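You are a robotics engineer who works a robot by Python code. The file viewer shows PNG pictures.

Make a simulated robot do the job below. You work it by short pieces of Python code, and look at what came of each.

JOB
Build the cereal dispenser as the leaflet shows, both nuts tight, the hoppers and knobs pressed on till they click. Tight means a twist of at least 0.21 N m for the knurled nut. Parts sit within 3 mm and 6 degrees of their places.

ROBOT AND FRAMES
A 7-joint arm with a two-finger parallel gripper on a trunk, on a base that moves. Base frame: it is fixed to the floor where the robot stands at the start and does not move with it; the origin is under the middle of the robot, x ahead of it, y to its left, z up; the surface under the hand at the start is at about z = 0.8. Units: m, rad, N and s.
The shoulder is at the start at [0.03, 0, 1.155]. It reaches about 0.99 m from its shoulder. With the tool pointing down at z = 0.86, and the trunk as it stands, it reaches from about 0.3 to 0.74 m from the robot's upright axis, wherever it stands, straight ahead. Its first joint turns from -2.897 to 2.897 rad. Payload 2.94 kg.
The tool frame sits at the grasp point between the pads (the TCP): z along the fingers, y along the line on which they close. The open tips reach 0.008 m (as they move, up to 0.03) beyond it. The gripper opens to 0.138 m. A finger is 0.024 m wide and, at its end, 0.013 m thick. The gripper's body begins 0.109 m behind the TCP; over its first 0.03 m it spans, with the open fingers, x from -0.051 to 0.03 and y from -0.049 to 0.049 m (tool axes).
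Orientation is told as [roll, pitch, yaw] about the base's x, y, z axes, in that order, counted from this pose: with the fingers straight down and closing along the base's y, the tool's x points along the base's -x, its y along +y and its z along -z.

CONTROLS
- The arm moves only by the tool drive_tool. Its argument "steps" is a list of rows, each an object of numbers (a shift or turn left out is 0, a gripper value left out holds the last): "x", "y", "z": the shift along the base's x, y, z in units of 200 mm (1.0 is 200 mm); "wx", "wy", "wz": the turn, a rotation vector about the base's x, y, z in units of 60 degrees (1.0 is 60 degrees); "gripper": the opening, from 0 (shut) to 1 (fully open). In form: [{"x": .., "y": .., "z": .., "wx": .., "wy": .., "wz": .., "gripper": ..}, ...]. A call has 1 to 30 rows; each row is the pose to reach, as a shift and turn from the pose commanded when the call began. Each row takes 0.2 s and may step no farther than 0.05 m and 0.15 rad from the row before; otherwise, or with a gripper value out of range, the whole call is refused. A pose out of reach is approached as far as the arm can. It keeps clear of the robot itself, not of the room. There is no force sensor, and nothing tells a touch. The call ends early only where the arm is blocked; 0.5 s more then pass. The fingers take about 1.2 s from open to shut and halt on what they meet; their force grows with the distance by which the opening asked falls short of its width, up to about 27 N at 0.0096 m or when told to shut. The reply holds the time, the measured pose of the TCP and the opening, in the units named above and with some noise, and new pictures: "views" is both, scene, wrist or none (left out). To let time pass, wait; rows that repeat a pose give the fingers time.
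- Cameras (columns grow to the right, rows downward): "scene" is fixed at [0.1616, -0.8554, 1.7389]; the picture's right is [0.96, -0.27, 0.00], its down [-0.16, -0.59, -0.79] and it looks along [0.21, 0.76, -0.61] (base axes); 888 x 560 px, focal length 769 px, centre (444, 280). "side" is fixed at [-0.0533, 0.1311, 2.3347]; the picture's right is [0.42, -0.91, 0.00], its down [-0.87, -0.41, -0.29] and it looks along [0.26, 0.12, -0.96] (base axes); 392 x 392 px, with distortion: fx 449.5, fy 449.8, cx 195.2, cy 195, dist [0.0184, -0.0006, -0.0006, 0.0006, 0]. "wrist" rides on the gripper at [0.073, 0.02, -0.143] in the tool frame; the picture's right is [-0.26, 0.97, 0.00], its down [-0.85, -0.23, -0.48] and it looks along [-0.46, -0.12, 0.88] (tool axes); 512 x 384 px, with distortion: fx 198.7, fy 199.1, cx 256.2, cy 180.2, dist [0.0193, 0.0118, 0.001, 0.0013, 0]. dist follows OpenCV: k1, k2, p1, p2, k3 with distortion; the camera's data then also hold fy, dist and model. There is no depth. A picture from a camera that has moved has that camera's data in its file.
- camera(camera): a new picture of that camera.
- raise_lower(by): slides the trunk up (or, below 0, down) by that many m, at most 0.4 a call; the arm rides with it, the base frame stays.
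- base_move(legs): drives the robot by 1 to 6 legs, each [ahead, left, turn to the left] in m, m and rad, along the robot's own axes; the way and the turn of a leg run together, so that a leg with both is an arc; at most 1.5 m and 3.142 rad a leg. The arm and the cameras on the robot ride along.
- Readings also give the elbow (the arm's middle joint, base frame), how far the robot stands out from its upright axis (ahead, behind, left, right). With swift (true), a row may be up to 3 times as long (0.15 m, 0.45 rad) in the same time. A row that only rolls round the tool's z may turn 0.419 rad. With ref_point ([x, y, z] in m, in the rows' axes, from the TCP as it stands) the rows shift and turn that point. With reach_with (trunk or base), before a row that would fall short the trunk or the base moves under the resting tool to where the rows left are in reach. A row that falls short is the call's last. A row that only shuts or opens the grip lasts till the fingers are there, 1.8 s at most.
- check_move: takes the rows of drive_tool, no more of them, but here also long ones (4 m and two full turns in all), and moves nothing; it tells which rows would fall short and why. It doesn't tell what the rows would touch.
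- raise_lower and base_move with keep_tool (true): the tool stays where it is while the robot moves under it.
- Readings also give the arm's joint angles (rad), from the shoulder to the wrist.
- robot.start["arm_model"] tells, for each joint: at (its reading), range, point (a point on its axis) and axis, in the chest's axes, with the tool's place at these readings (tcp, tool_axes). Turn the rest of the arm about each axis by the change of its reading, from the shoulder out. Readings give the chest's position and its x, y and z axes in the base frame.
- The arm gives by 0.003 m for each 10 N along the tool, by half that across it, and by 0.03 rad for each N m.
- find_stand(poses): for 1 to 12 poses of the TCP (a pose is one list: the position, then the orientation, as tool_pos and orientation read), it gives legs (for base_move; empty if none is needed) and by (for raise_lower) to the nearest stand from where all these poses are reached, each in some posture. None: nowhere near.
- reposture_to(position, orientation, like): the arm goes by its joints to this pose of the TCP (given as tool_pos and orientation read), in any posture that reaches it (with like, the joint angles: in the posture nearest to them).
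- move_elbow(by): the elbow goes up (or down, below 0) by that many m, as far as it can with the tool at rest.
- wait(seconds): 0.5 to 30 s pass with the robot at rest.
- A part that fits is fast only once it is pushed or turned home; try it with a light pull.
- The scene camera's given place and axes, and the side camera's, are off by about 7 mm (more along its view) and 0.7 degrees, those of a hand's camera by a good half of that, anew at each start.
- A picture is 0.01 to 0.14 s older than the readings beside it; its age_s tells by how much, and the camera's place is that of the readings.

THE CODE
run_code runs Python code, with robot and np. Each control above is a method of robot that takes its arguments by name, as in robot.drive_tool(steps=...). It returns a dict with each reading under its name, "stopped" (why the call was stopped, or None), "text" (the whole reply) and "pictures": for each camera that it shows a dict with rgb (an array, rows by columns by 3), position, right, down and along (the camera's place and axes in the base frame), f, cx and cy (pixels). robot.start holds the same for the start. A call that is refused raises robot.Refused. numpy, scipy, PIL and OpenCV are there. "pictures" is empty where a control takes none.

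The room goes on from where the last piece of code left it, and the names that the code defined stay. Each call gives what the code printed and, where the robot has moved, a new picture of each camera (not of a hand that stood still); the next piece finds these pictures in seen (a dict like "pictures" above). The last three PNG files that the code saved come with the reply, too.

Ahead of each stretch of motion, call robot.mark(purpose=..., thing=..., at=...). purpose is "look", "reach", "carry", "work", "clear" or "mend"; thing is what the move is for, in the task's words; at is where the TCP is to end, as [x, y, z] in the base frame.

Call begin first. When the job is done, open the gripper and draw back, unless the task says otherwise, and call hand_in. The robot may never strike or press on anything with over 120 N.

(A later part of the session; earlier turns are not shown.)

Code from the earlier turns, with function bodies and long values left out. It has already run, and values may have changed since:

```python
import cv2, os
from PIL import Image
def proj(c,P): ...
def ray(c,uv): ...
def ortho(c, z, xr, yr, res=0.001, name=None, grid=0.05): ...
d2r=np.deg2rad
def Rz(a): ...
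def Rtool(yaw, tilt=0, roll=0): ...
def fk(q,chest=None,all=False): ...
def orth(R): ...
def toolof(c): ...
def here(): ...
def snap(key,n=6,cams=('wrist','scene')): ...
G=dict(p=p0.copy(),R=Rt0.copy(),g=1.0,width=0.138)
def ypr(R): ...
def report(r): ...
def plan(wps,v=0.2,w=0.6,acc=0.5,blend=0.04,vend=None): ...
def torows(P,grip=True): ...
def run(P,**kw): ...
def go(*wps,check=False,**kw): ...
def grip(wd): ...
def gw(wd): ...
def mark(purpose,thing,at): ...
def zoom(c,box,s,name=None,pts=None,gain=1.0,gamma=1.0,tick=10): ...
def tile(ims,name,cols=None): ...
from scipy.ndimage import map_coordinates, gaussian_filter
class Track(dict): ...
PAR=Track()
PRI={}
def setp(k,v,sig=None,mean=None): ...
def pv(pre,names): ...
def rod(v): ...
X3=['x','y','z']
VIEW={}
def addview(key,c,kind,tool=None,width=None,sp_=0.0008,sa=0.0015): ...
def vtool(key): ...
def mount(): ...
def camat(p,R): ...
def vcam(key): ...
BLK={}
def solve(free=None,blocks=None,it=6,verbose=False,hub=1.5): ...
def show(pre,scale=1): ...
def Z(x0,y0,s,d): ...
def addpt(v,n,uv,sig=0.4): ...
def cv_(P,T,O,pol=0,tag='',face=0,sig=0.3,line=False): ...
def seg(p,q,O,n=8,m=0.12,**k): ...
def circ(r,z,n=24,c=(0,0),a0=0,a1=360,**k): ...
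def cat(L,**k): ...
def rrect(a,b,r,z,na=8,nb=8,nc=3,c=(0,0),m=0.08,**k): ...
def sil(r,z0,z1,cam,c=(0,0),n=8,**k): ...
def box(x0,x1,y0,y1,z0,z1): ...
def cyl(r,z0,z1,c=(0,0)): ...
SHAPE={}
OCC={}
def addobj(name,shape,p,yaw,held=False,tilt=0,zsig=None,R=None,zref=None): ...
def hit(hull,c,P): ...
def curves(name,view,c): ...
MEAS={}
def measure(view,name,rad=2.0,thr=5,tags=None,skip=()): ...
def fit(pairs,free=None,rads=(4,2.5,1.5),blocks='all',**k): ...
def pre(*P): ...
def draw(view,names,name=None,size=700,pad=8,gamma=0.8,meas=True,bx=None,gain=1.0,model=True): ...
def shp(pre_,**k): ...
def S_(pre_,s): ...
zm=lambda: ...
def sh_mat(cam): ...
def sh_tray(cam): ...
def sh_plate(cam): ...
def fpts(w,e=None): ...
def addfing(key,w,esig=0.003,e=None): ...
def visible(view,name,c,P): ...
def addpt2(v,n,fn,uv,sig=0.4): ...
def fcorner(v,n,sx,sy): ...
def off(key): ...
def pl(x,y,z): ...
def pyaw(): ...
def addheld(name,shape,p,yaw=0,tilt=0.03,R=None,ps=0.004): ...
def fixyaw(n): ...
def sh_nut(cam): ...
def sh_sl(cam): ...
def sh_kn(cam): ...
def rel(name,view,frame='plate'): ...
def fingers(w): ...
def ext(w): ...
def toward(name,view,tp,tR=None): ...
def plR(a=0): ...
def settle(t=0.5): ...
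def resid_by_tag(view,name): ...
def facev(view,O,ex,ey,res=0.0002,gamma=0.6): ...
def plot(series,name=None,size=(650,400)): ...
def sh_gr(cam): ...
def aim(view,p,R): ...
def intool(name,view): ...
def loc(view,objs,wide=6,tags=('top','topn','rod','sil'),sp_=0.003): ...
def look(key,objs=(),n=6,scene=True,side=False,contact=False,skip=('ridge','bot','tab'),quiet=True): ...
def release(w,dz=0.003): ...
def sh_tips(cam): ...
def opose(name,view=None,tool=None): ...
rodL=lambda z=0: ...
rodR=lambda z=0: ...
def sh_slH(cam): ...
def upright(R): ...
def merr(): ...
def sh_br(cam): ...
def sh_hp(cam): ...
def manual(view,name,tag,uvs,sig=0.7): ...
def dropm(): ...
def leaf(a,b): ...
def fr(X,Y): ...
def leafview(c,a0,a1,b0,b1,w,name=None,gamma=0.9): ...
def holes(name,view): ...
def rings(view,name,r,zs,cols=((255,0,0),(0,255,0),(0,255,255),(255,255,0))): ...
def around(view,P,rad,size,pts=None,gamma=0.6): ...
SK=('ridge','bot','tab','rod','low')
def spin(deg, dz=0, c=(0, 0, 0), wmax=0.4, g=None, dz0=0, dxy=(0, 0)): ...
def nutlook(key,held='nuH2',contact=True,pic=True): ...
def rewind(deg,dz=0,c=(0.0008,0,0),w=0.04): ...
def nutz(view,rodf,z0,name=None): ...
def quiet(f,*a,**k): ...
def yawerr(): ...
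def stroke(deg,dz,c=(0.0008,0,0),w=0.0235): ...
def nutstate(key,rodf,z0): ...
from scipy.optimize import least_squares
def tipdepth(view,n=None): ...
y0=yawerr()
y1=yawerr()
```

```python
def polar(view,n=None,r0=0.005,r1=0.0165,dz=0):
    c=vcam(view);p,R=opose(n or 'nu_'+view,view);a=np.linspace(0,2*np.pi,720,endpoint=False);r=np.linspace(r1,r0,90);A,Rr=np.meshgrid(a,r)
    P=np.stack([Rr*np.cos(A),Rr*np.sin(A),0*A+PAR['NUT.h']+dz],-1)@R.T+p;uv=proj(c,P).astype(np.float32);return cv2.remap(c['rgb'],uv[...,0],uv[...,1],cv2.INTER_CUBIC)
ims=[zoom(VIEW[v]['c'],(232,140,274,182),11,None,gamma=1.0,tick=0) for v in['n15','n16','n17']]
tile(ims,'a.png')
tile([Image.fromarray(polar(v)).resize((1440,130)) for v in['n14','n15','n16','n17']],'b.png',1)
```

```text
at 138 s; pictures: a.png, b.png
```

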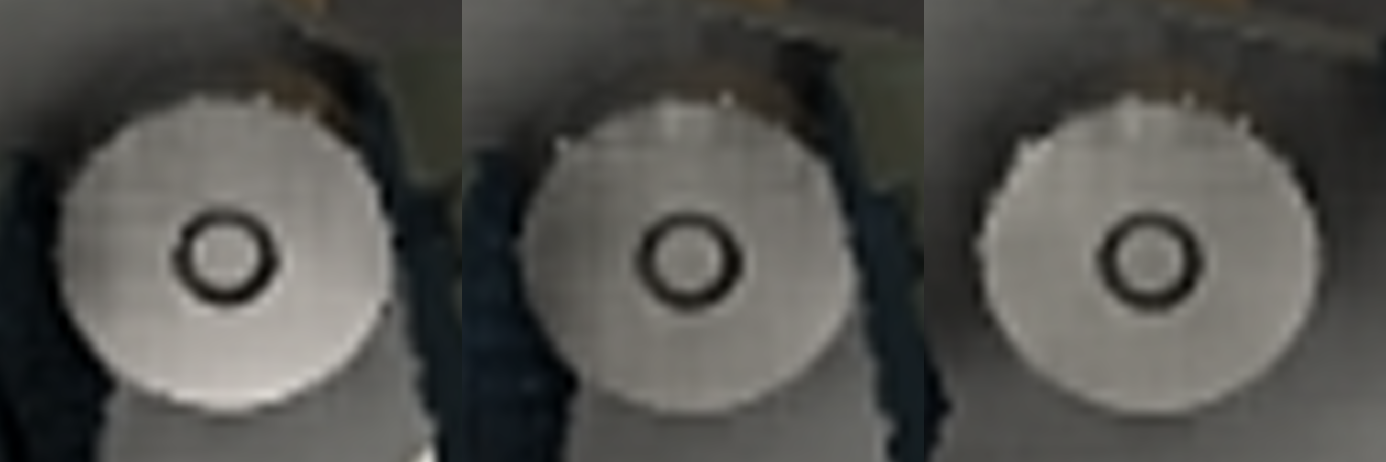

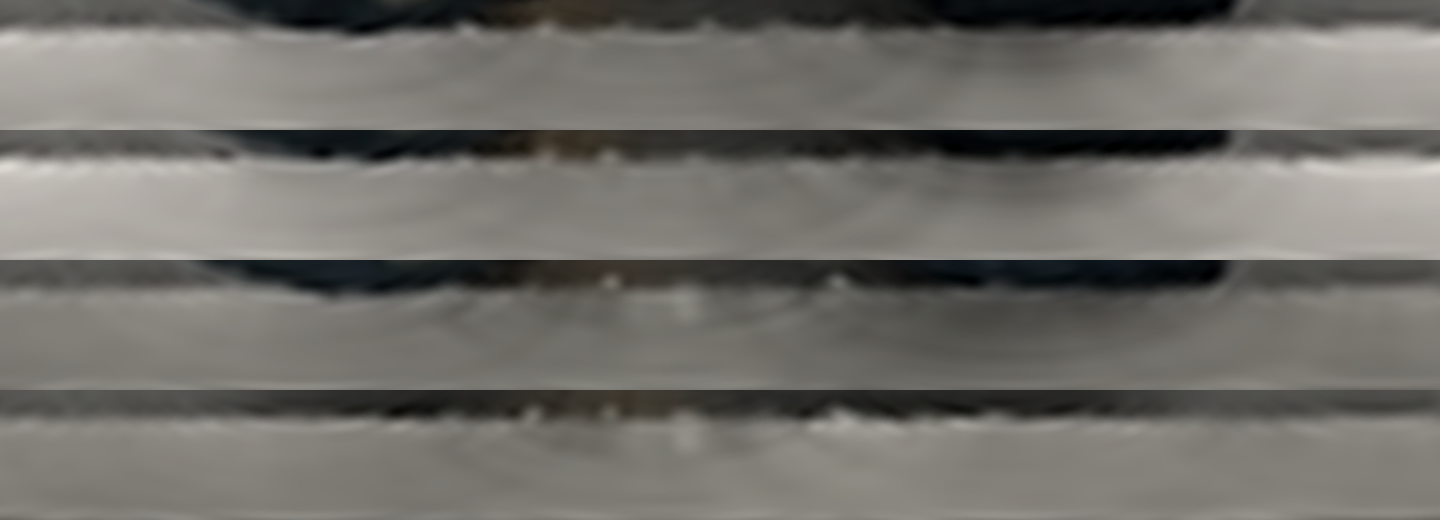

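```python
mark('work','first nut',G['p'])
run(spin(-60,c=(0.0004,0,0),g=gw(0.04))+[]);print(yawerr())
run([(G['p'],G['R'],0.)]+spin(45,c=(0.0004,0,0),g=0.,wmax=0.15))
y0=yawerr();nutstate('n18',rodR,0.1057);print(tipdepth('n18'))
mark('clear','first nut',G['p']+[0,0,0.04])
grip(0.045);y1=yawerr();print(y0,y1,'torque',np.deg2rad((y0-y1).mean())/0.03)
```

```text
t 139.8 stop None | p [ 0.554  -0.0859  0.9615] ypr [-154.04   -0.16    0.25] | err mm [-0.1  3.7  0. ] deg [-0.04 -0.13 -0.04] | w 0.0398 | q [-0.037, 1.058, -0.887, 1.138, 0.787, 1.267, 1.897] chest z 1.1565
[-0.0403 -0.0115 -0.0206]
t 142.1 stop None | p [ 0.5556 -0.0871  0.962 ] ypr [161.26  -0.55   0.12] | err mm [1.6 2.2 0.5] deg [-0.17 -0.36  0.26] | w 0.0279 | q [-0.08, 1.103, -1.005, 1.141, 0.892, 1.314, 2.632] chest z 1.1544
n18 t 142.1 w 0.0279 q7 2.632 yawerr [0.26 0.29 0.39] true-cmd [ 2.3 -0.4 -0. ] inhand [0.     0.     0.0337] rel [ 0.0076 -0.1283  0.1057] z on axis 0.1058 view fix [ 1.3 -1.7 -0.5] 0.04
-0.41652689931996945
t 142.9 stop None | p [ 0.556  -0.0866  0.9618] ypr [160.73  -0.33   0.15] | err mm [1.9 2.8 0.4] deg [-0.13 -0.13 -0.27] | w 0.0446 | q [-0.08, 1.103, -1.007, 1.138, 0.892, 1.318, 2.644] chest z 1.1544
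[0.2596 0.2871 0.3893] [-0.2674 -0.1716 -0.2086] torque 0.3071028766697524
at 143 s; pictures: scene, wrist, side
```

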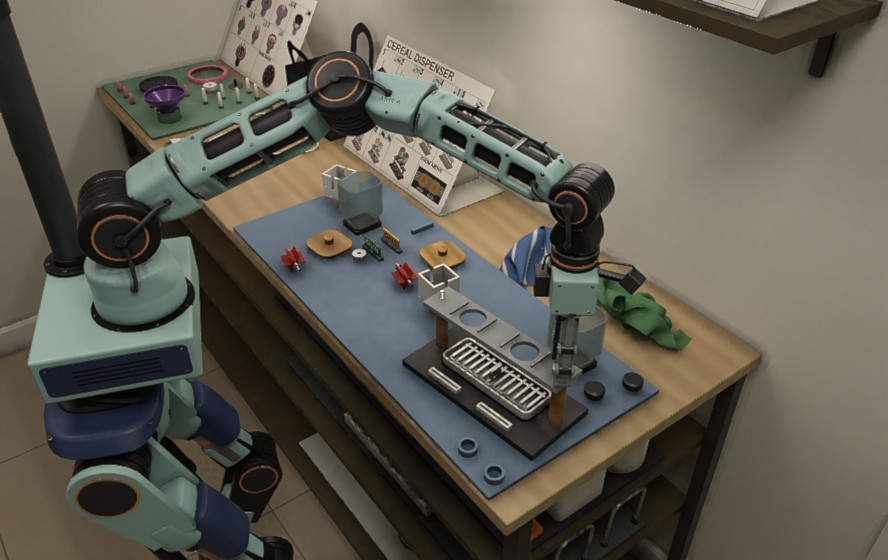

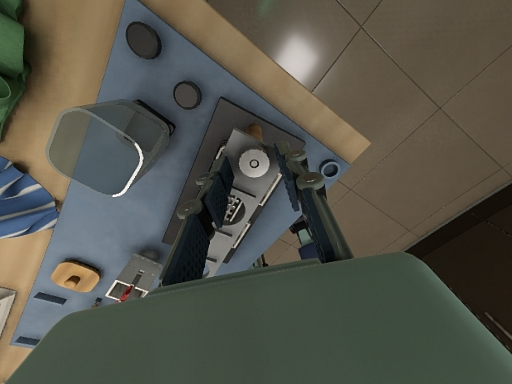

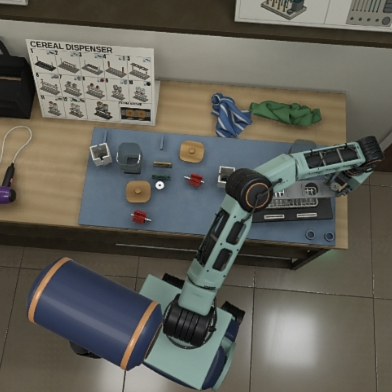

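```python
shp('LID',a=0.0415,b=0.0445,r=0.025,h=0.0105,kr=(0.01,0.001),kh=0.024,t=0.004)
def sh_lid(cam):
    a,b,r,h,kr,kh,t=S_('LID','a b r h kr kh t')
    return [rrect(a,b,r,h,6,6,5,face=-1,tag='top'),rrect(a,b,r,h,6,6,5,face=1,pol=1,tag='topn',sig=0.6),circ(kr,kh,16,face=1,pol=1,tag='knob',sig=0.5),sil(kr,h+0.002,kh-0.001,cam,n=3,tag='ksil',sig=0.8)]
SHAPE['lid']=sh_lid;OCC['lid']=lambda s:[cyl(.0095,.011,.0235)] if s else [box(-.04,.04,-.04,.04,0,.0105),cyl(.01,.01,.024)]
addobj('lid1','lid',(0.5105,0.403,0),16,zsig=0,zref=zm);addobj('lid2','lid',(0.2935,0.5075,0),26,zsig=0,zref=zm)
shp('LB',b=0.031,t=(0.0015,0.0004),h=0.033,hb=0.033,ha=(0.005,0.001),hh=0.008,H=0.03)
def sh_lb(cam):
    b,t,h,H=S_('LB','b t h H');sx=np.sign(cam[0])
    L=[seg((-sx*t,-b,h),(-sx*t,b,h),(-sx,0,0),10,0.06,tag='top'),seg((sx*t,-b,h),(sx*t,b,h),(sx,0,0),10,0.06,pol=1,tag='topn',sig=0.6)]
    for s in(1,-1):
        x=(-sx if s*cam[1]>b else sx)*t
        L+=[seg((x,s*b,h-0.02),(x,s*b,h),(0,s,0),5,0.1,tag='side',sig=0.5),seg((-t,s*b,h),(t,s*b,h),(0,s,0),1,0.5,pol=1,tag='end',sig=0.5)]
    return L
SHAPE['label']=sh_lb;OCC['label']=lambda s:[] if s else [box(-.002,.002,-.031,.031,0,.033)]
addobj('lbG','label',(0.3745,0.4585,0),20.5,zsig=0,zref=zm);addobj('lbY','label',(0.4165,0.474,0),20.5,zsig=0,zref=zm)
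lv=[('s0','lid1'),('w1','lid1'),('l1','lid1'),('g1','lid1'),('r1','lid1'),('a6','lid1'),('s0','lid2'),('w0','lid2'),('w1','lid2'),('t2','lid2'),('t3','lid2')]
for v in['t2','t3']:VIEW[v]['objs']=[]
fit(lv,free=pre('lid','LID'),rads=(4,3,2,1.5))
bv=[(v,o) for v in['s0','w0','w1','l1','t3'] for o in['lbG','lbY']]
fit(bv,free=pre('lb','LB'),rads=(3,2,1.5))
for k in['lid1.','lid2.','LID.','lbG.','lbY.','LB.','nut2.']:show(k)
tile([draw(v,[o],size=330) for v,o in[('s0','lid1'),('g1','lid1'),('w1','lid2'),('t3','lid2')]]+[draw(v,['lbG','lbY'],size=330) for v in['s0','w0','l1','t3']],'a.png',4)
```

```text
s0/lid1:54,0.20 w1/lid1:57,0.07 l1/lid1:45,0.09 g1/lid1:54,0.20 r1/lid1:56,0.16 a6/lid1:15,0.39 s0/lid2:57,0.18 w0/lid2:56,0.10 w1/lid2:49,0.11 t2/lid2:34,0.13 t3/lid2:51,0.13
s0/lbG:32,0.15 s0/lbY:31,0.27 w0/lbG:31,0.09 w0/lbY:32,0.11 w1/lbG:30,0.06 w1/lbY:31,0.16 l1/lbG:25,0.30 l1/lbY:31,0.32 t3/lbG:31,0.09
lid1. x=0.5112(0.0001) y=0.4033(0.0001) z=0.0000(0.0000) c=0.2682(0.0044) a=0.0000(0.0000) b=0.0000(0.0000)
lid2. x=0.2931(0.0001) y=0.5074(0.0001) z=0.0000(0.0000) c=0.4657(0.0056) a=0.0000(0.0000) b=0.0000(0.0000)
LID. a=0.0400(0.0001) b=0.0429(0.0001) r=0.0256(0.0002) h=0.0112(0.0001) kr=0.0095(0.0001) kh=0.0227(0.0002) t=0.0040(0.0030)
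lbG. x=0.3756(0.0001) y=0.4581(0.0001) z=0.0000(0.0000) c=0.3664(0.0036) a=0.0000(0.0000) b=0.0000(0.0000)
lbY. x=0.4183(0.0001) y=0.4738(0.0002) z=0.0000(0.0000) c=0.3648(0.0044) a=0.0000(0.0000) b=0.0000(0.0000)
LB. b=0.0305(0.0001) t=-0.0001(0.0001) h=0.0306(0.0001) hb=0.0330(0.0000) ha=0.0050(0.0000) hh=0.0080(0.0000) H=0.0300(0.0030)
nut2. x=0.3459(0.0003) y=0.4490(0.0003) z=0.0000(0.0000) c=0.0000(0.0000) a=0.0000(0.0000) b=0.0000(0.0000)
at 143 s; pictures: a.png
```

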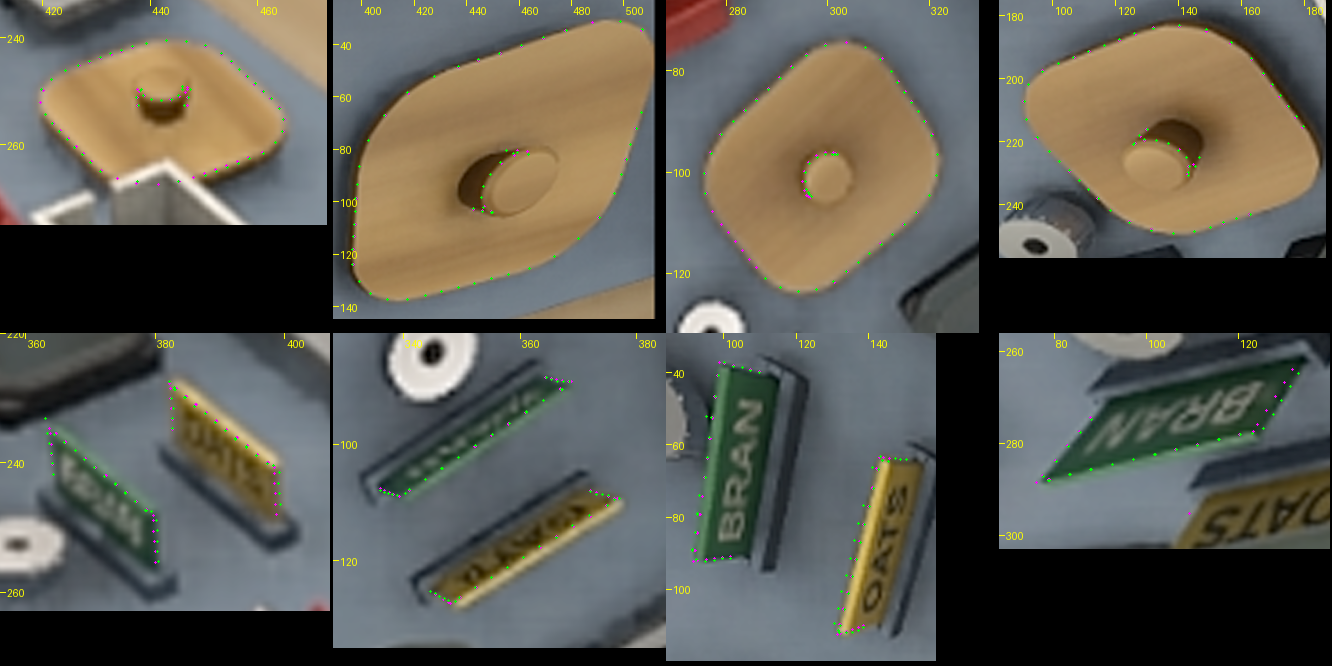

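```python
for k in list(BLK):
    if k.endswith((':lbG',':lbY')):BLK.pop(k)
def sdf_rr(P,name,a,b,r):
    p,R=opose(name);q=np.abs((P-p[:2])@R[:2,:2])-[a-r,b-r];return np.linalg.norm(np.maximum(q,0),axis=1)+np.minimum(q.max(1),0)-r
pn=opose('nut2')[0];res=[]
for yw in range(-10,40,3):
    for ox in(-0.002,0,0.002,0.003):
        for gap in(0.003,):
            F=np.array([[x+ox,0.0142+gap+y] for x in np.linspace(-.012,.012,7) for y in(0,0.007,0.014)])@Rz(yw)[:2,:2].T+pn[:2]
            res.append((min(sdf_rr(F,'lid2',.04,.043,.0256).min(),sdf_rr(F,'lbG',.0055,.034,0).min()),yw,ox,sdf_rr(F,'lid2',.04,.043,.0256).min(),sdf_rr(F,'lbG',.0055,.034,0).min()))
for r_ in sorted(res)[::-1][:8]:print(np.round(r_,4))
```

```text
[0.0024 5.     0.003  0.0024 0.0024]
[ 0.0021 35.      0.      0.0021  0.0179]
[ 0.0021 32.      0.      0.0021  0.0169]
[ 0.0021 32.      0.002   0.0021  0.015 ]
[ 0.0021 32.     -0.002   0.0021  0.0189]
[ 0.0021 32.      0.003   0.0021  0.014 ]
[ 0.0021 35.      0.003   0.0021  0.015 ]
[ 0.0021 35.      0.002   0.0021  0.016 ]
at 143 s; pictures: none, as the robot has not moved
```

```python
def yawnow(): return ypr(G['R'])[0]
pn=opose('nut2')[0]
mark('reach','second nut',[pn[0],pn[1],0.843])
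dy=(26.7-yawnow())%360;print(dy)
Rn=Rz(dy)@G['R']
wps=[dict(p=G['p']+[0,0,0.04]),dict(p=[pn[0],pn[1],1.0],R=Rn,rv=[0,0,d2r(dy)],g=gw(0.035)),dict(p=[pn[0],pn[1],0.878],R=Rtool(26.7))]
try: go(*wps,v=0.22,w=1.6,blend=0.03)
except robot.Refused as ex:
    print(ex);go(*wps,v=0.22,w=0.68,blend=0.03)
s=look('m1',['hp2','lbG','lbY'],skip=SK,n=10)
loc('m1',['nut2','lid2','lid1'],wide=4,tags=('top','hole'));print(intool('nut2','m1'))
tile([draw('m1',['nut2','lid2','lid1'],size=800,bx=(170,70,370,230),gamma=0.8),around('m1S',rodR(0.11),22,600,gamma=0.8)],'a.png')
```

```text
225.6999026133388
row 3 steps farther than a row can; nothing moved
t 150.8 stop None | p [0.3484 0.4492 0.8791] ypr [26.62 -0.11  0.15] | err mm [2.4 0.2 1.1] deg [ 0.08  0.17 -0.08] | w 0.0351 | q [-0.834, 0.674, -0.213, 1.862, 0.23, 0.632, 0.016] chest z 1.155
m1 mean err [ 1.7 -0.3  1.8] [ 0.13  0.2  -0.11]
m1/nut2:36,0.05
m1/nut2:36,0.06 m1/lid2:53,0.13 m1/lid1:11,0.16
m1. x=0.0006(0.0001) y=-0.0003(0.0001) z=0.0010(0.0002) a=-0.0001(0.0014) b=0.0006(0.0013) c=0.0006(0.0009)
(array([0.0009, 0.0008, 0.0705]), array([-26.6185,  -0.2306,  -0.126 ]))
at 151 s; pictures: scene, wrist, side, a.png
```

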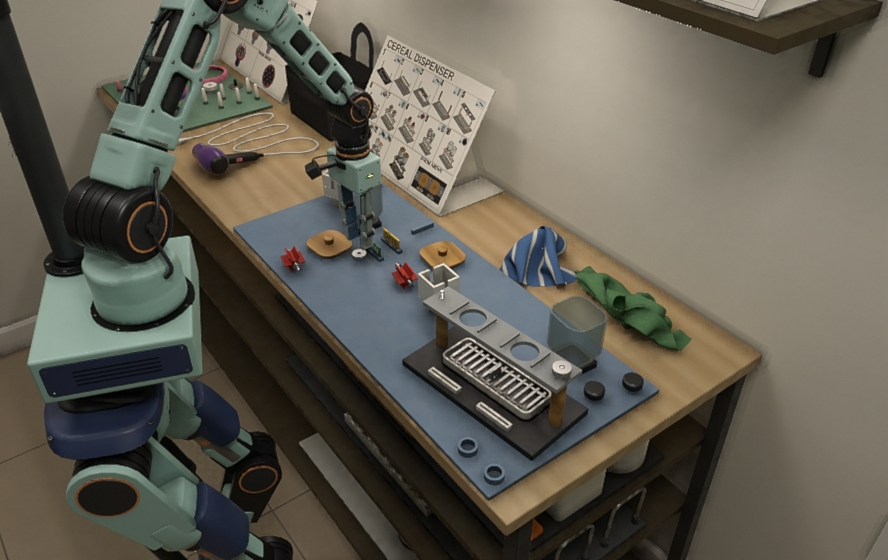

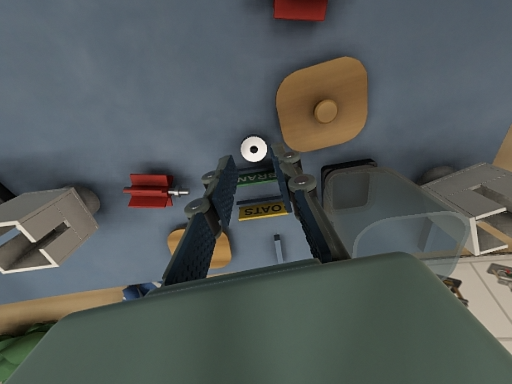

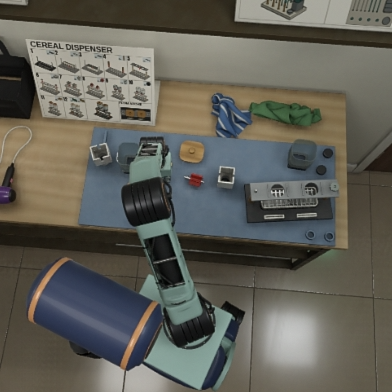

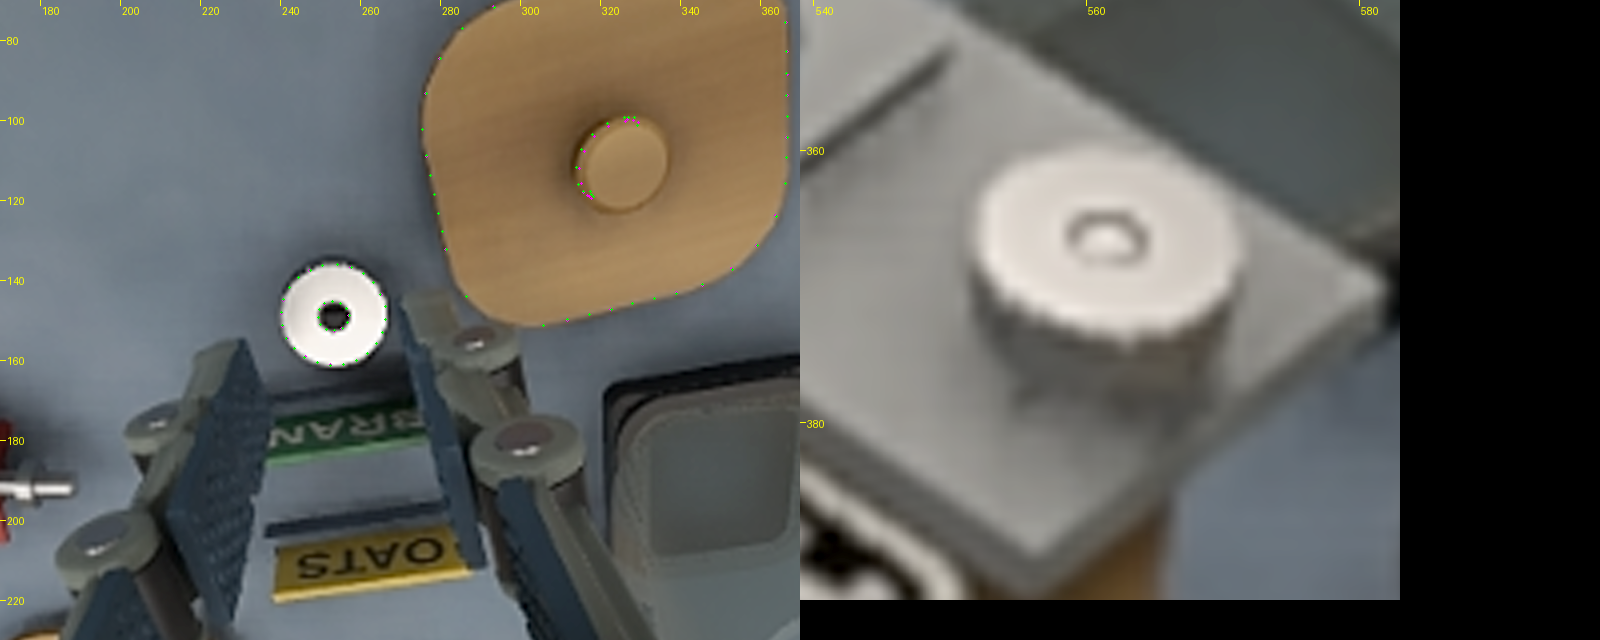

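```python
fit([('m1','nut2'),('m1','lid2')],rads=(1.5,))
pn=opose('nut2')[0]
k=aim('m1',[pn[0],pn[1],zm()+PAR['NUT.h']-0.0095+0.0305],Rtool(26.7))
mark('reach','second nut',k['p'])
go(dict(p=k['p']+[0,0,0.02],R=k['R']),k,v=0.05,blend=0.005)
s=look('m2',['hp2','lbG','lbY'],skip=SK)
loc('m2',['nut2','lid2','lid1'],wide=4,tags=('top','hole'));t_,a_=intool('nut2','m2');print(t_,a_)
if np.abs(t_[:2]).max()<0.002 and len(MEAS['e:m2:nut2'][0])>25 and abs(t_[2]-0.0347)<0.002:
    grip(0);s=look('m3',[],skip=SK)
    hv=rodL(0.1255+t_[2])+[-0.0015,0,0]
    mark('carry','second nut',rodL(0.116+t_[2]))
    go(dict(p=[G['p'][0],G['p'][1],1.01],R=Rtool(50)),dict(p=[hv[0],hv[1],1.01],R=Rtool(150)),dict(p=hv,v=0.05),v=0.18,w=0.68,blend=0.025)
    addobj('nuPR','nut',rodR(0.1057),0);fixyaw('nuPR')
    s=look('m4',['brP','slPL','slPR'],skip=SK,n=10)
    addheld('nuB','nut',[t_[0],0,t_[2]],tilt=0.005);fixyaw('nuB');PRI['nuB.z']=(t_[2],0.0003)
    fit([('m3','nuB'),('m4','nuB')],free=pre('nuB'),rads=(2.5,1.5));show('nuB.');VIEW['m4']['objs'].append('nuB')
    loc('m4',['brP','plate','trayP','mat'],wide=4,tags=('top','topn','big'))
    print(rel('nuB','m4'))
    draw('m4',['nuB','brP','plate','trayP'],'a.png',size=1000,bx=(150,0,512,260),gamma=0.7)
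```

```text
m1/nut2:36,0.06 m1/lid2:53,0.19
t 152.1 stop None | p [0.3459 0.4507 0.8436] ypr [26.63  0.15 -0.21] | err mm [1.8 1.3 0.8] deg [ 0.01 -0.01 -0.15] | w 0.0351 | q [-0.826, 0.745, -0.192, 1.864, 0.243, 0.55, 0.012] chest z 1.155
m2 mean err [1.6 1.  1.4] [ 0.09 -0.08 -0.17]
m2/nut2:36,0.08
m2/nut2:36,0.07 m2/lid2:50,0.20 m2/lid1:4,0.13
m2. x=0.0005(0.0001) y=-0.0004(0.0001) z=0.0008(0.0002) a=-0.0003(0.0014) b=0.0007(0.0014) c=-0.0001(0.0010)
[ 0.0001 -0.0003  0.0345] [-26.6023   0.2647   0.0544]
t 152.9 stop None | p [0.3459 0.4507 0.8435] ypr [26.63  0.15 -0.22] | err mm [1.8 1.3 0.7] deg [-0.   -0.01 -0.15] | w 0.027 | q [-0.826, 0.745, -0.192, 1.864, 0.243, 0.55, 0.012] chest z 1.155
m3 mean err [1.6 0.9 1.4] [ 0.08 -0.08 -0.17]
t 157.7 stop None | p [0.4351 0.1377 0.9828] ypr [149.97  -0.07   0.01] | err mm [1.9 1.7 0.4] deg [-0.04 -0.06 -0.03] | w 0.027 | q [0.044, 0.433, 0.01, 1.881, -0.007, 0.827, -2.649] chest z 1.1544
m4 mean err [1.1 0.  0.7] [-0.08 -0.03 -0.01]
m3/nuB:29,0.05 m4/nuB:29,0.11
nuB. x=0.0002(0.0002) y=-0.0002(0.0001) z=0.0345(0.0003) c=0.0000(0.0000) a=-0.0000(0.0049) b=-0.0004(0.0049)
m4/brP:51,0.09
m4/brP:51,0.10 m4/plate:67,0.11 m4/mat:40,0.22
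m4. x=0.0014(0.0001) y=-0.0010(0.0001) z=-0.0009(0.0002) a=0.0022(0.0007) b=-0.0014(0.0007) c=-0.0007(0.0006)
(array([0.0082, 0.1268, 0.125 ]), array([121.5742,   0.0462,  -0.0983]))
at 158 s; pictures: scene, wrist, side, a.png
```

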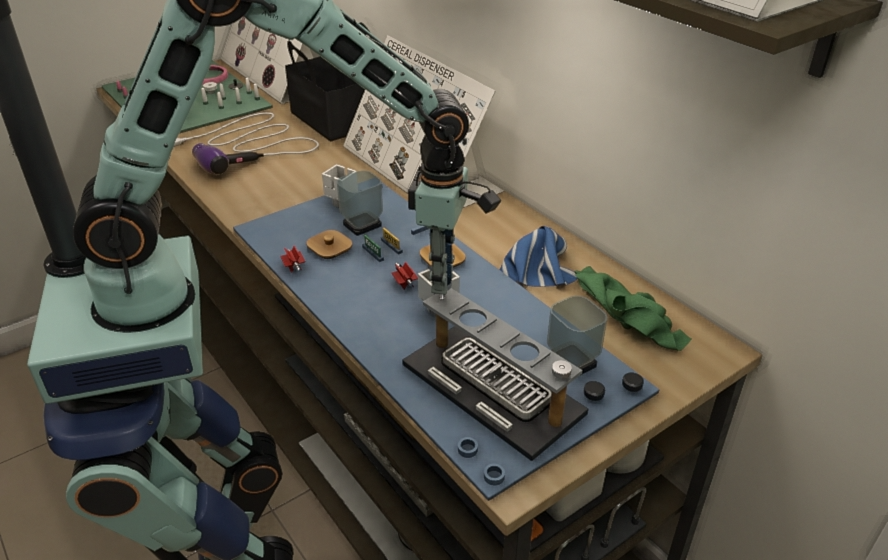

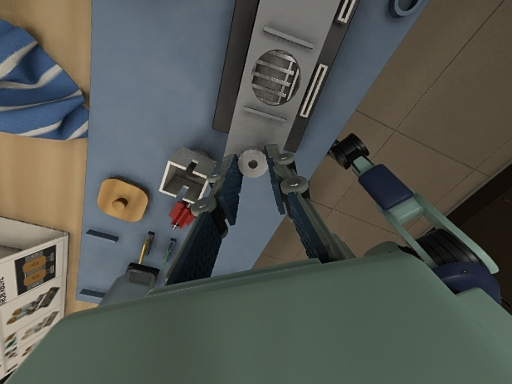

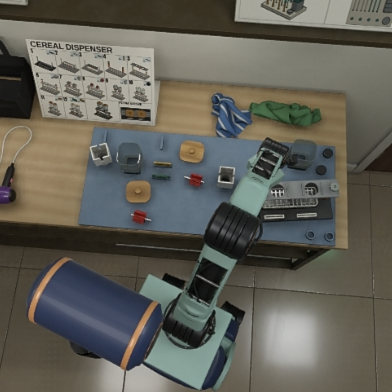

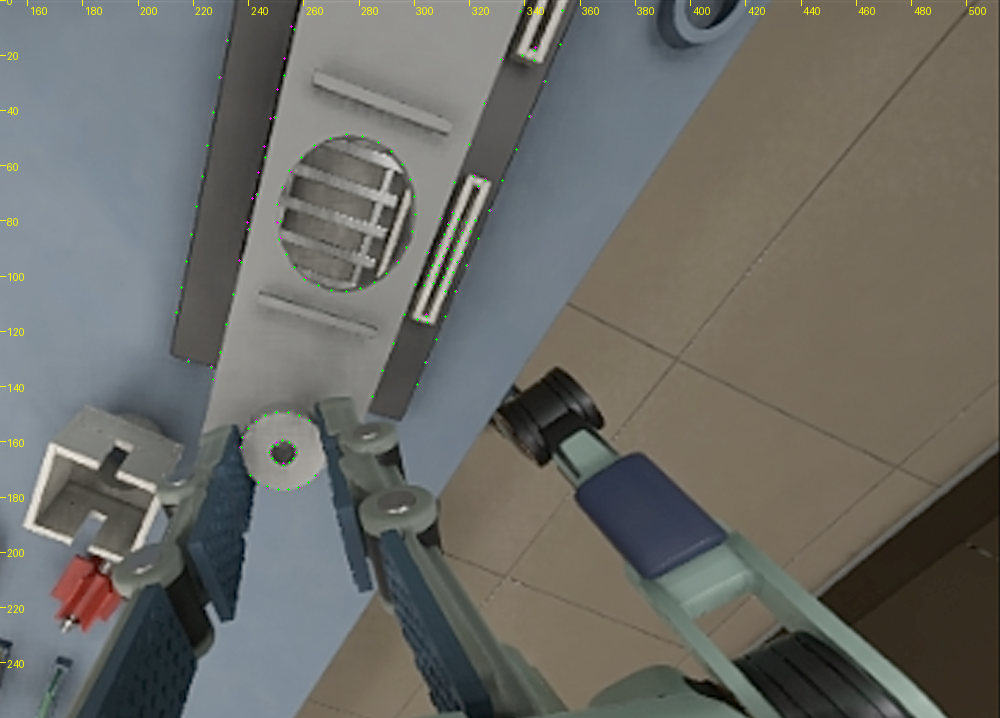

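```python
p,R=opose('nuB','m4');k=toward('nuB','m4',rodL(0.1098),R)
mark('carry','second nut',k['p'])
go(dict(p=k['p']+[0,0,0.012]),k,v=0.015,blend=0.001)
def nutlook(key,held='nuB',contact=True,pic=True):
    s=look(key,['brP','slPL','slPR'],skip=SK,n=8,contact=contact)
    n='nu_'+key;addheld(n,'nut',pv(held+'.',X3),tilt=0.005);fixyaw(n);PRI[n+'.z']=(PAR[held+'.z'],0.001)
    VIEW[key]['objs'].append(n)
    loc(key,['plate','brP','trayP','mat','lid1'],wide=3,tags=('top','topn','big'))
    fit([(key,n)],free=pre(n),rads=(2.5,1.5));show(n+'.');print(rel(n,key))
    tp,tR=vtool(key);print('true-cmd',((tp-G['p'])*1000).round(1))
    BLK.pop('e:%s:%s'%(key,n),None);VIEW[key]['objs'].remove(n)
    if pic:tile([draw(key,[n,'brP','plate'],size=500,bx=(200,100,320,220),gamma=0.8),around(key+'S',G['p']-[0,0,0.03],25,500,gamma=0.8)],'a.png')
    return n
nutlook('m5');print(tipdepth('m5'))
```

```text
t 159.2 stop None | p [0.4338 0.1383 0.9685] ypr [149.96  -0.19  -0.08] | err mm [1.4 1.3 1.3] deg [-0.03 -0.21 -0.04] | w 0.027 | q [0.044, 0.454, 0.012, 1.897, -0.01, 0.789, -2.642] chest z 1.1544
m5 mean err [1.1 0.  1.5] [-0.09 -0.1  -0.07]
m5/plate:25,0.06
m5/plate:66,0.07 m5/brP:48,0.09 m5/mat:38,0.26 m5/lid1:57,0.12
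m5. x=0.0005(0.0001) y=-0.0007(0.0001) z=-0.0006(0.0001) a=0.0014(0.0005) b=-0.0011(0.0006) c=-0.0003(0.0004)
m5/nu_m5:29,0.12
nu_m5. x=0.0003(0.0004) y=-0.0001(0.0002) z=0.0343(0.0008) c=0.0000(0.0000) a=-0.0000(0.0050) b=-0.0002(0.0049)
(array([0.0078, 0.1281, 0.1114]), array([121.5335,   0.1269,  -0.0763]))
true-cmd [ 1.6 -0.7  0.8]
-7.343106678707525
at 159 s; pictures: scene, wrist, side, a.png
```

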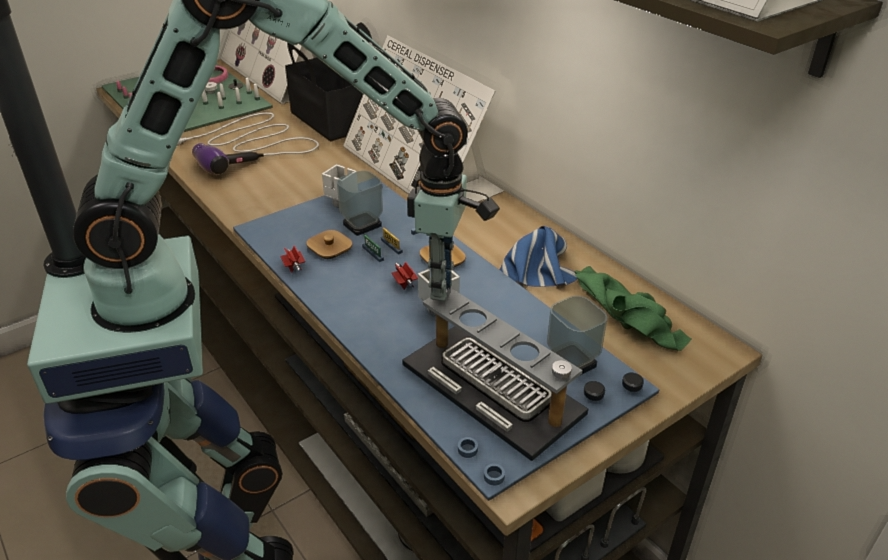

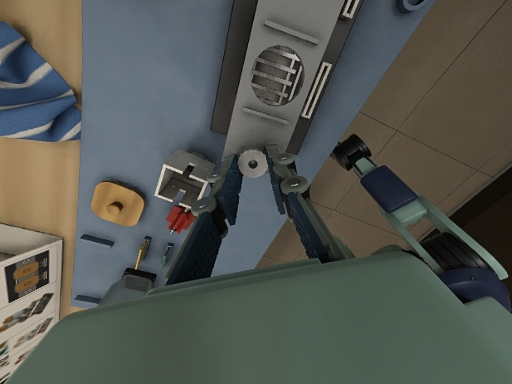

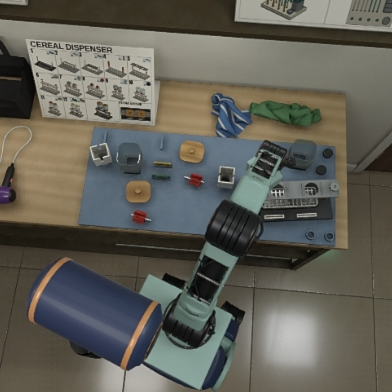

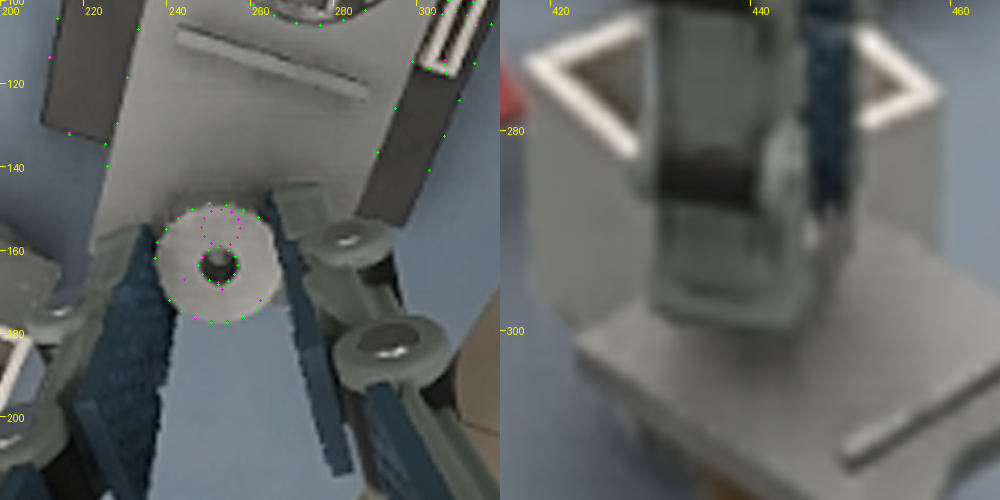

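```python
z=0.1114;C0=(0.0003,0,0)
for i in range(3):
    mark('work','second nut',G['p']+[0,0,-0.0011])
    if i:
        r=quiet(rewind,325,dz=0.0005 if i==1 else 0,c=C0)
        if r['stopped']:print(r['text']);break
        print('free yaw',yawerr().round(2))
        r=quiet(stroke,325,-0.0011,c=C0,w=0)
    else: r=quiet(run,spin(325,dz=-0.0011,c=C0,g=0.))
    key='m%d'%(6+i);z=nutstate(key,rodL,z-0.0011);print('tip',round(tipdepth(key),2))
    if r['stopped']:print(r['text']);break
    if yawerr().mean()>0.3:break
```

```text
m6 t 162.7 w 0.027 q7 2.285 yawerr [-0.42 -0.27 -0.34] true-cmd [ 2.  -0.9  0.7] inhand [-0.0001  0.      0.0346] rel [0.0076 0.1277 0.1099] z on axis 0.1104 view fix [ 1.  -0.1 -0.5] 0.21
tip -4.88
free yaw [0.27 0.46 0.35]
m7 t 171.0 w 0.0272 q7 2.283 yawerr [-0.13 -0.04 -0.18] true-cmd [ 1.3 -0.9  0.7] inhand [0.0011 0.0001 0.0346] rel [0.0078 0.1276 0.1092] z on axis 0.1092 view fix [ 1.  -0.5  0.2] 0.03
tip -3.79
free yaw [ 0.06  0.06 -0.01]
m8 t 179.4 w 0.0272 q7 2.274 yawerr [-0.32 -0.15 -0.23] true-cmd [ 2.1 -0.9  1.1] inhand [0.0002 0.0002 0.0347] rel [0.008  0.1274 0.1085] z on axis 0.1081 view fix [ 1.4 -1.3 -0.6] 0.05
tip -2.65
at 179 s; pictures: scene, wrist, side
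```

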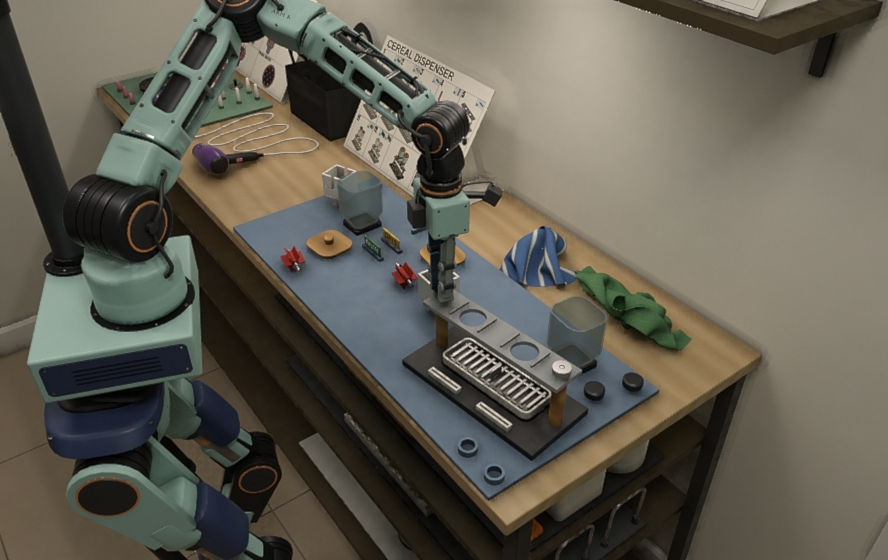

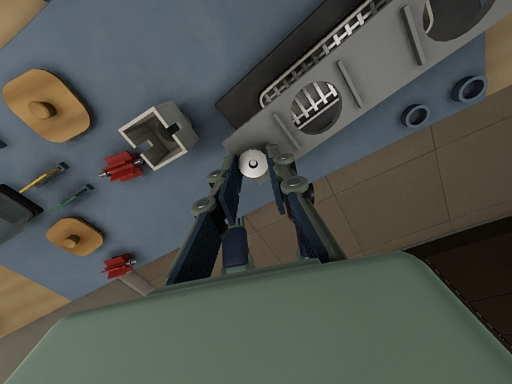

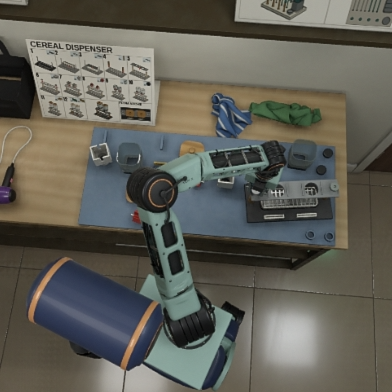

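```python
for i in range(2):
    mark('work','second nut',G['p']+[0,0,-0.0011])
    r=quiet(rewind,325 if i==0 else 350,dz=0.0003 if i==0 else 0,c=C0)
    if r['stopped']:print(r['text']);break
    r=quiet(stroke,350,-0.0011,c=C0,w=0)
    key='m%d'%(9+i);z=nutstate(key,rodL,z-0.0011);print('tip',round(tipdepth(key),2))
    if r['stopped']:print(r['text']);break
y0=yawerr()
```

```text
m9 t 187.8 w 0.0274 q7 2.679 yawerr [-0.2  -0.26 -0.18] true-cmd [ 1.8 -1.   0.7] inhand [0.0008 0.0002 0.0346] rel [0.0079 0.1271 0.1073] z on axis 0.1061 view fix [ 0.9 -1.4  0.2] 0.02
tip -1.67
m10 t 196.9 w 0.0276 q7 2.677 yawerr [-0.49 -0.43 -0.48] true-cmd [ 1.9 -1.1  1.3] inhand [0.0007 0.0002 0.0348] rel [0.0079 0.1269 0.1067] z on axis 0.1050 view fix [ 0.4 -1.7 -0.2] -0.03
tip -0.63
at 197 s; pictures: scene, wrist, side
```

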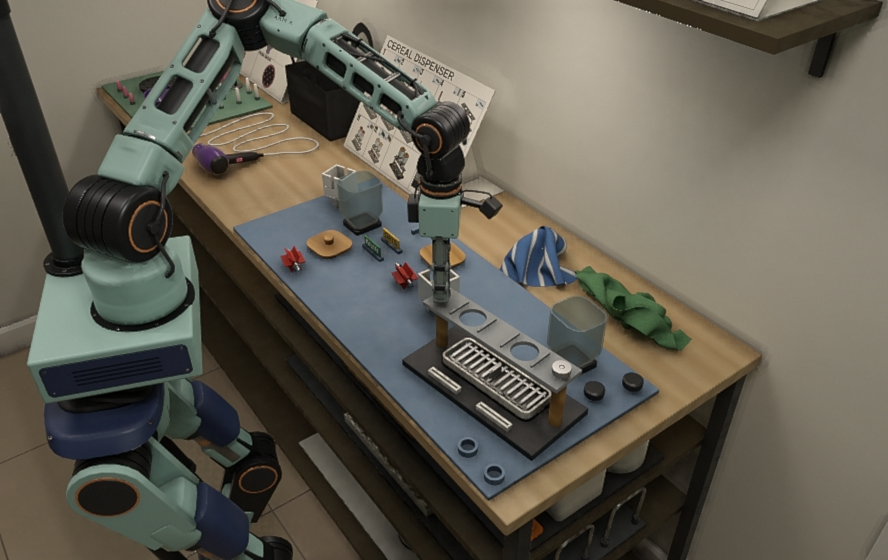

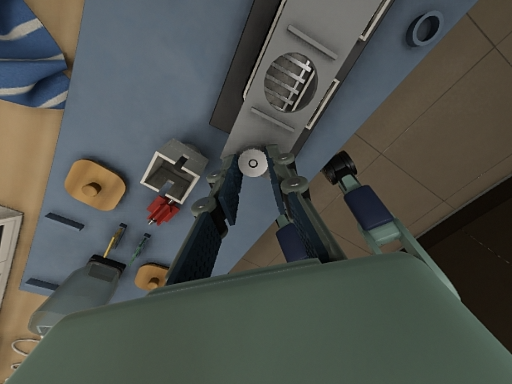

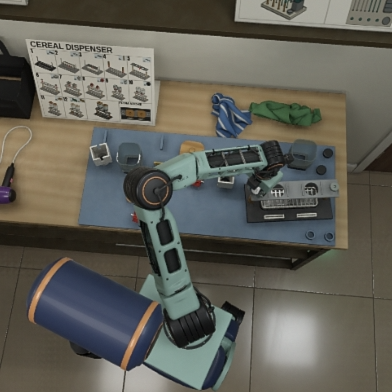

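```python
mark('work','second nut',G['p'])
quiet(rewind,330,dz=0.0006,c=C0);yf=yawerr();print('free',yf)
run([(G['p'],G['R'],0.)]+spin(150,dz=-0.0003,c=C0,g=0.,wmax=0.25))
z=nutstate('m11',rodL,0.1055);print('tip',round(tipdepth('m11'),2));y0=yawerr()
```

```text
free [ 0.056   0.1189 -0.0079]
t 204.4 stop None | p [0.433  0.1372 0.9631] ypr [-20.33   0.12  -0.05] | err mm [0.  0.5 0.3] deg [-0.09 -0.1  -0.33] | w 0.0276 | q [-0.499, 0.557, -0.674, 1.901, 0.457, 0.84, -0.058] chest z 1.1538
m11 t 204.4 w 0.0276 q7 -0.058 yawerr [-0.33 -0.28 -0.37] true-cmd [ 0.  -0.1  1.1] inhand [-0.0008  0.0001  0.0346] rel [0.0074 0.1285 0.1069] z on axis 0.1051 view fix [0.1 0.  0.8] 0.08
tip -0.61
at 204 s; pictures: scene, wrist, side
```

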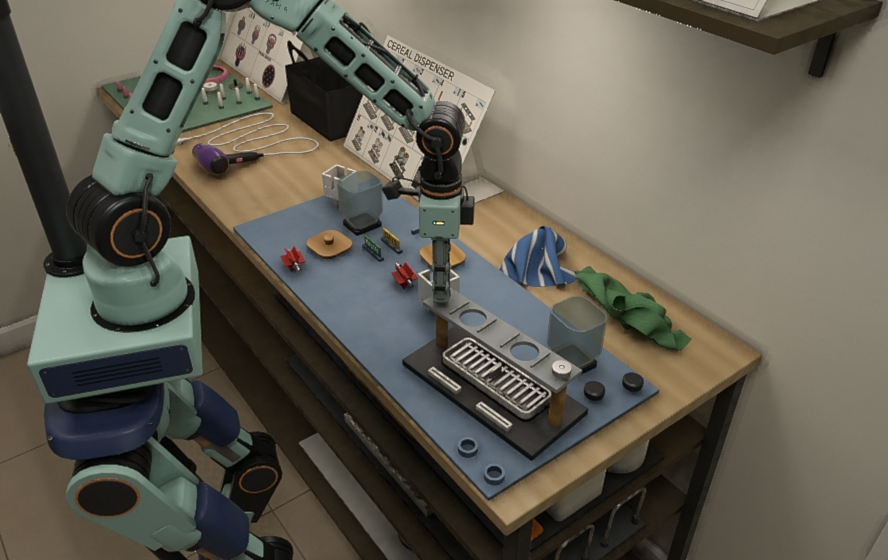

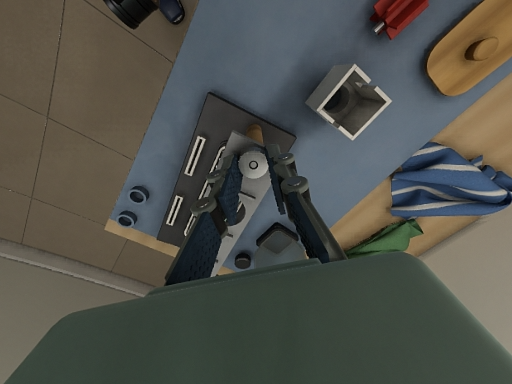

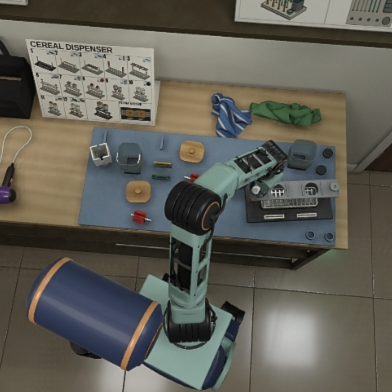

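```python
mark('work','second nut',G['p'])
run(spin(35,c=(-0.0003,0,0),g=0.,wmax=0.12))
y0=yawerr();q0=G['q'][6];z=nutstate('m12',rodL,0.1055);print('tip',round(tipdepth('m12'),2))
if y0.mean()>0.1:
    mark('clear','second nut',G['p']+[0,0,0.04])
    grip(0.045);y1=yawerr();print(y0,y1,G['q'][6]-q0,'torque',np.deg2rad((y0-y1).mean())/0.03)
```

```text
t 205.9 stop None | p [0.4319 0.1375 0.9626] ypr [-54.67  -0.01  -0.09] | err mm [-1.2  0.7 -0.2] deg [-0.04  0.08  0.33] | w 0.0272 | q [-0.604, 0.614, -0.819, 1.895, 0.572, 0.885, 0.45] chest z 1.154
m12 t 205.9 w 0.0272 q7 0.45 yawerr [0.33 0.45 0.46] true-cmd [0.3 0.7 0.8] inhand [-0.0015  0.0001  0.0347] rel [0.0078 0.1283 0.1065] z on axis 0.1055 view fix [0.4 0.3 0.1] -0.0
tip -0.42
t 206.7 stop None | p [0.4325 0.1383 0.9633] ypr [-55.19  -0.04  -0.13] | err mm [-0.6  1.5  0.5] deg [-0.04  0.13 -0.19] | w 0.0444 | q [-0.606, 0.614, -0.82, 1.895, 0.574, 0.885, 0.457] chest z 1.154
[0.335  0.4545 0.4595] [-0.1895 -0.0612  0.0479] 0.007000000000000006 torque 0.2815402006846253
at 207 s; pictures: scene, wrist, side
```

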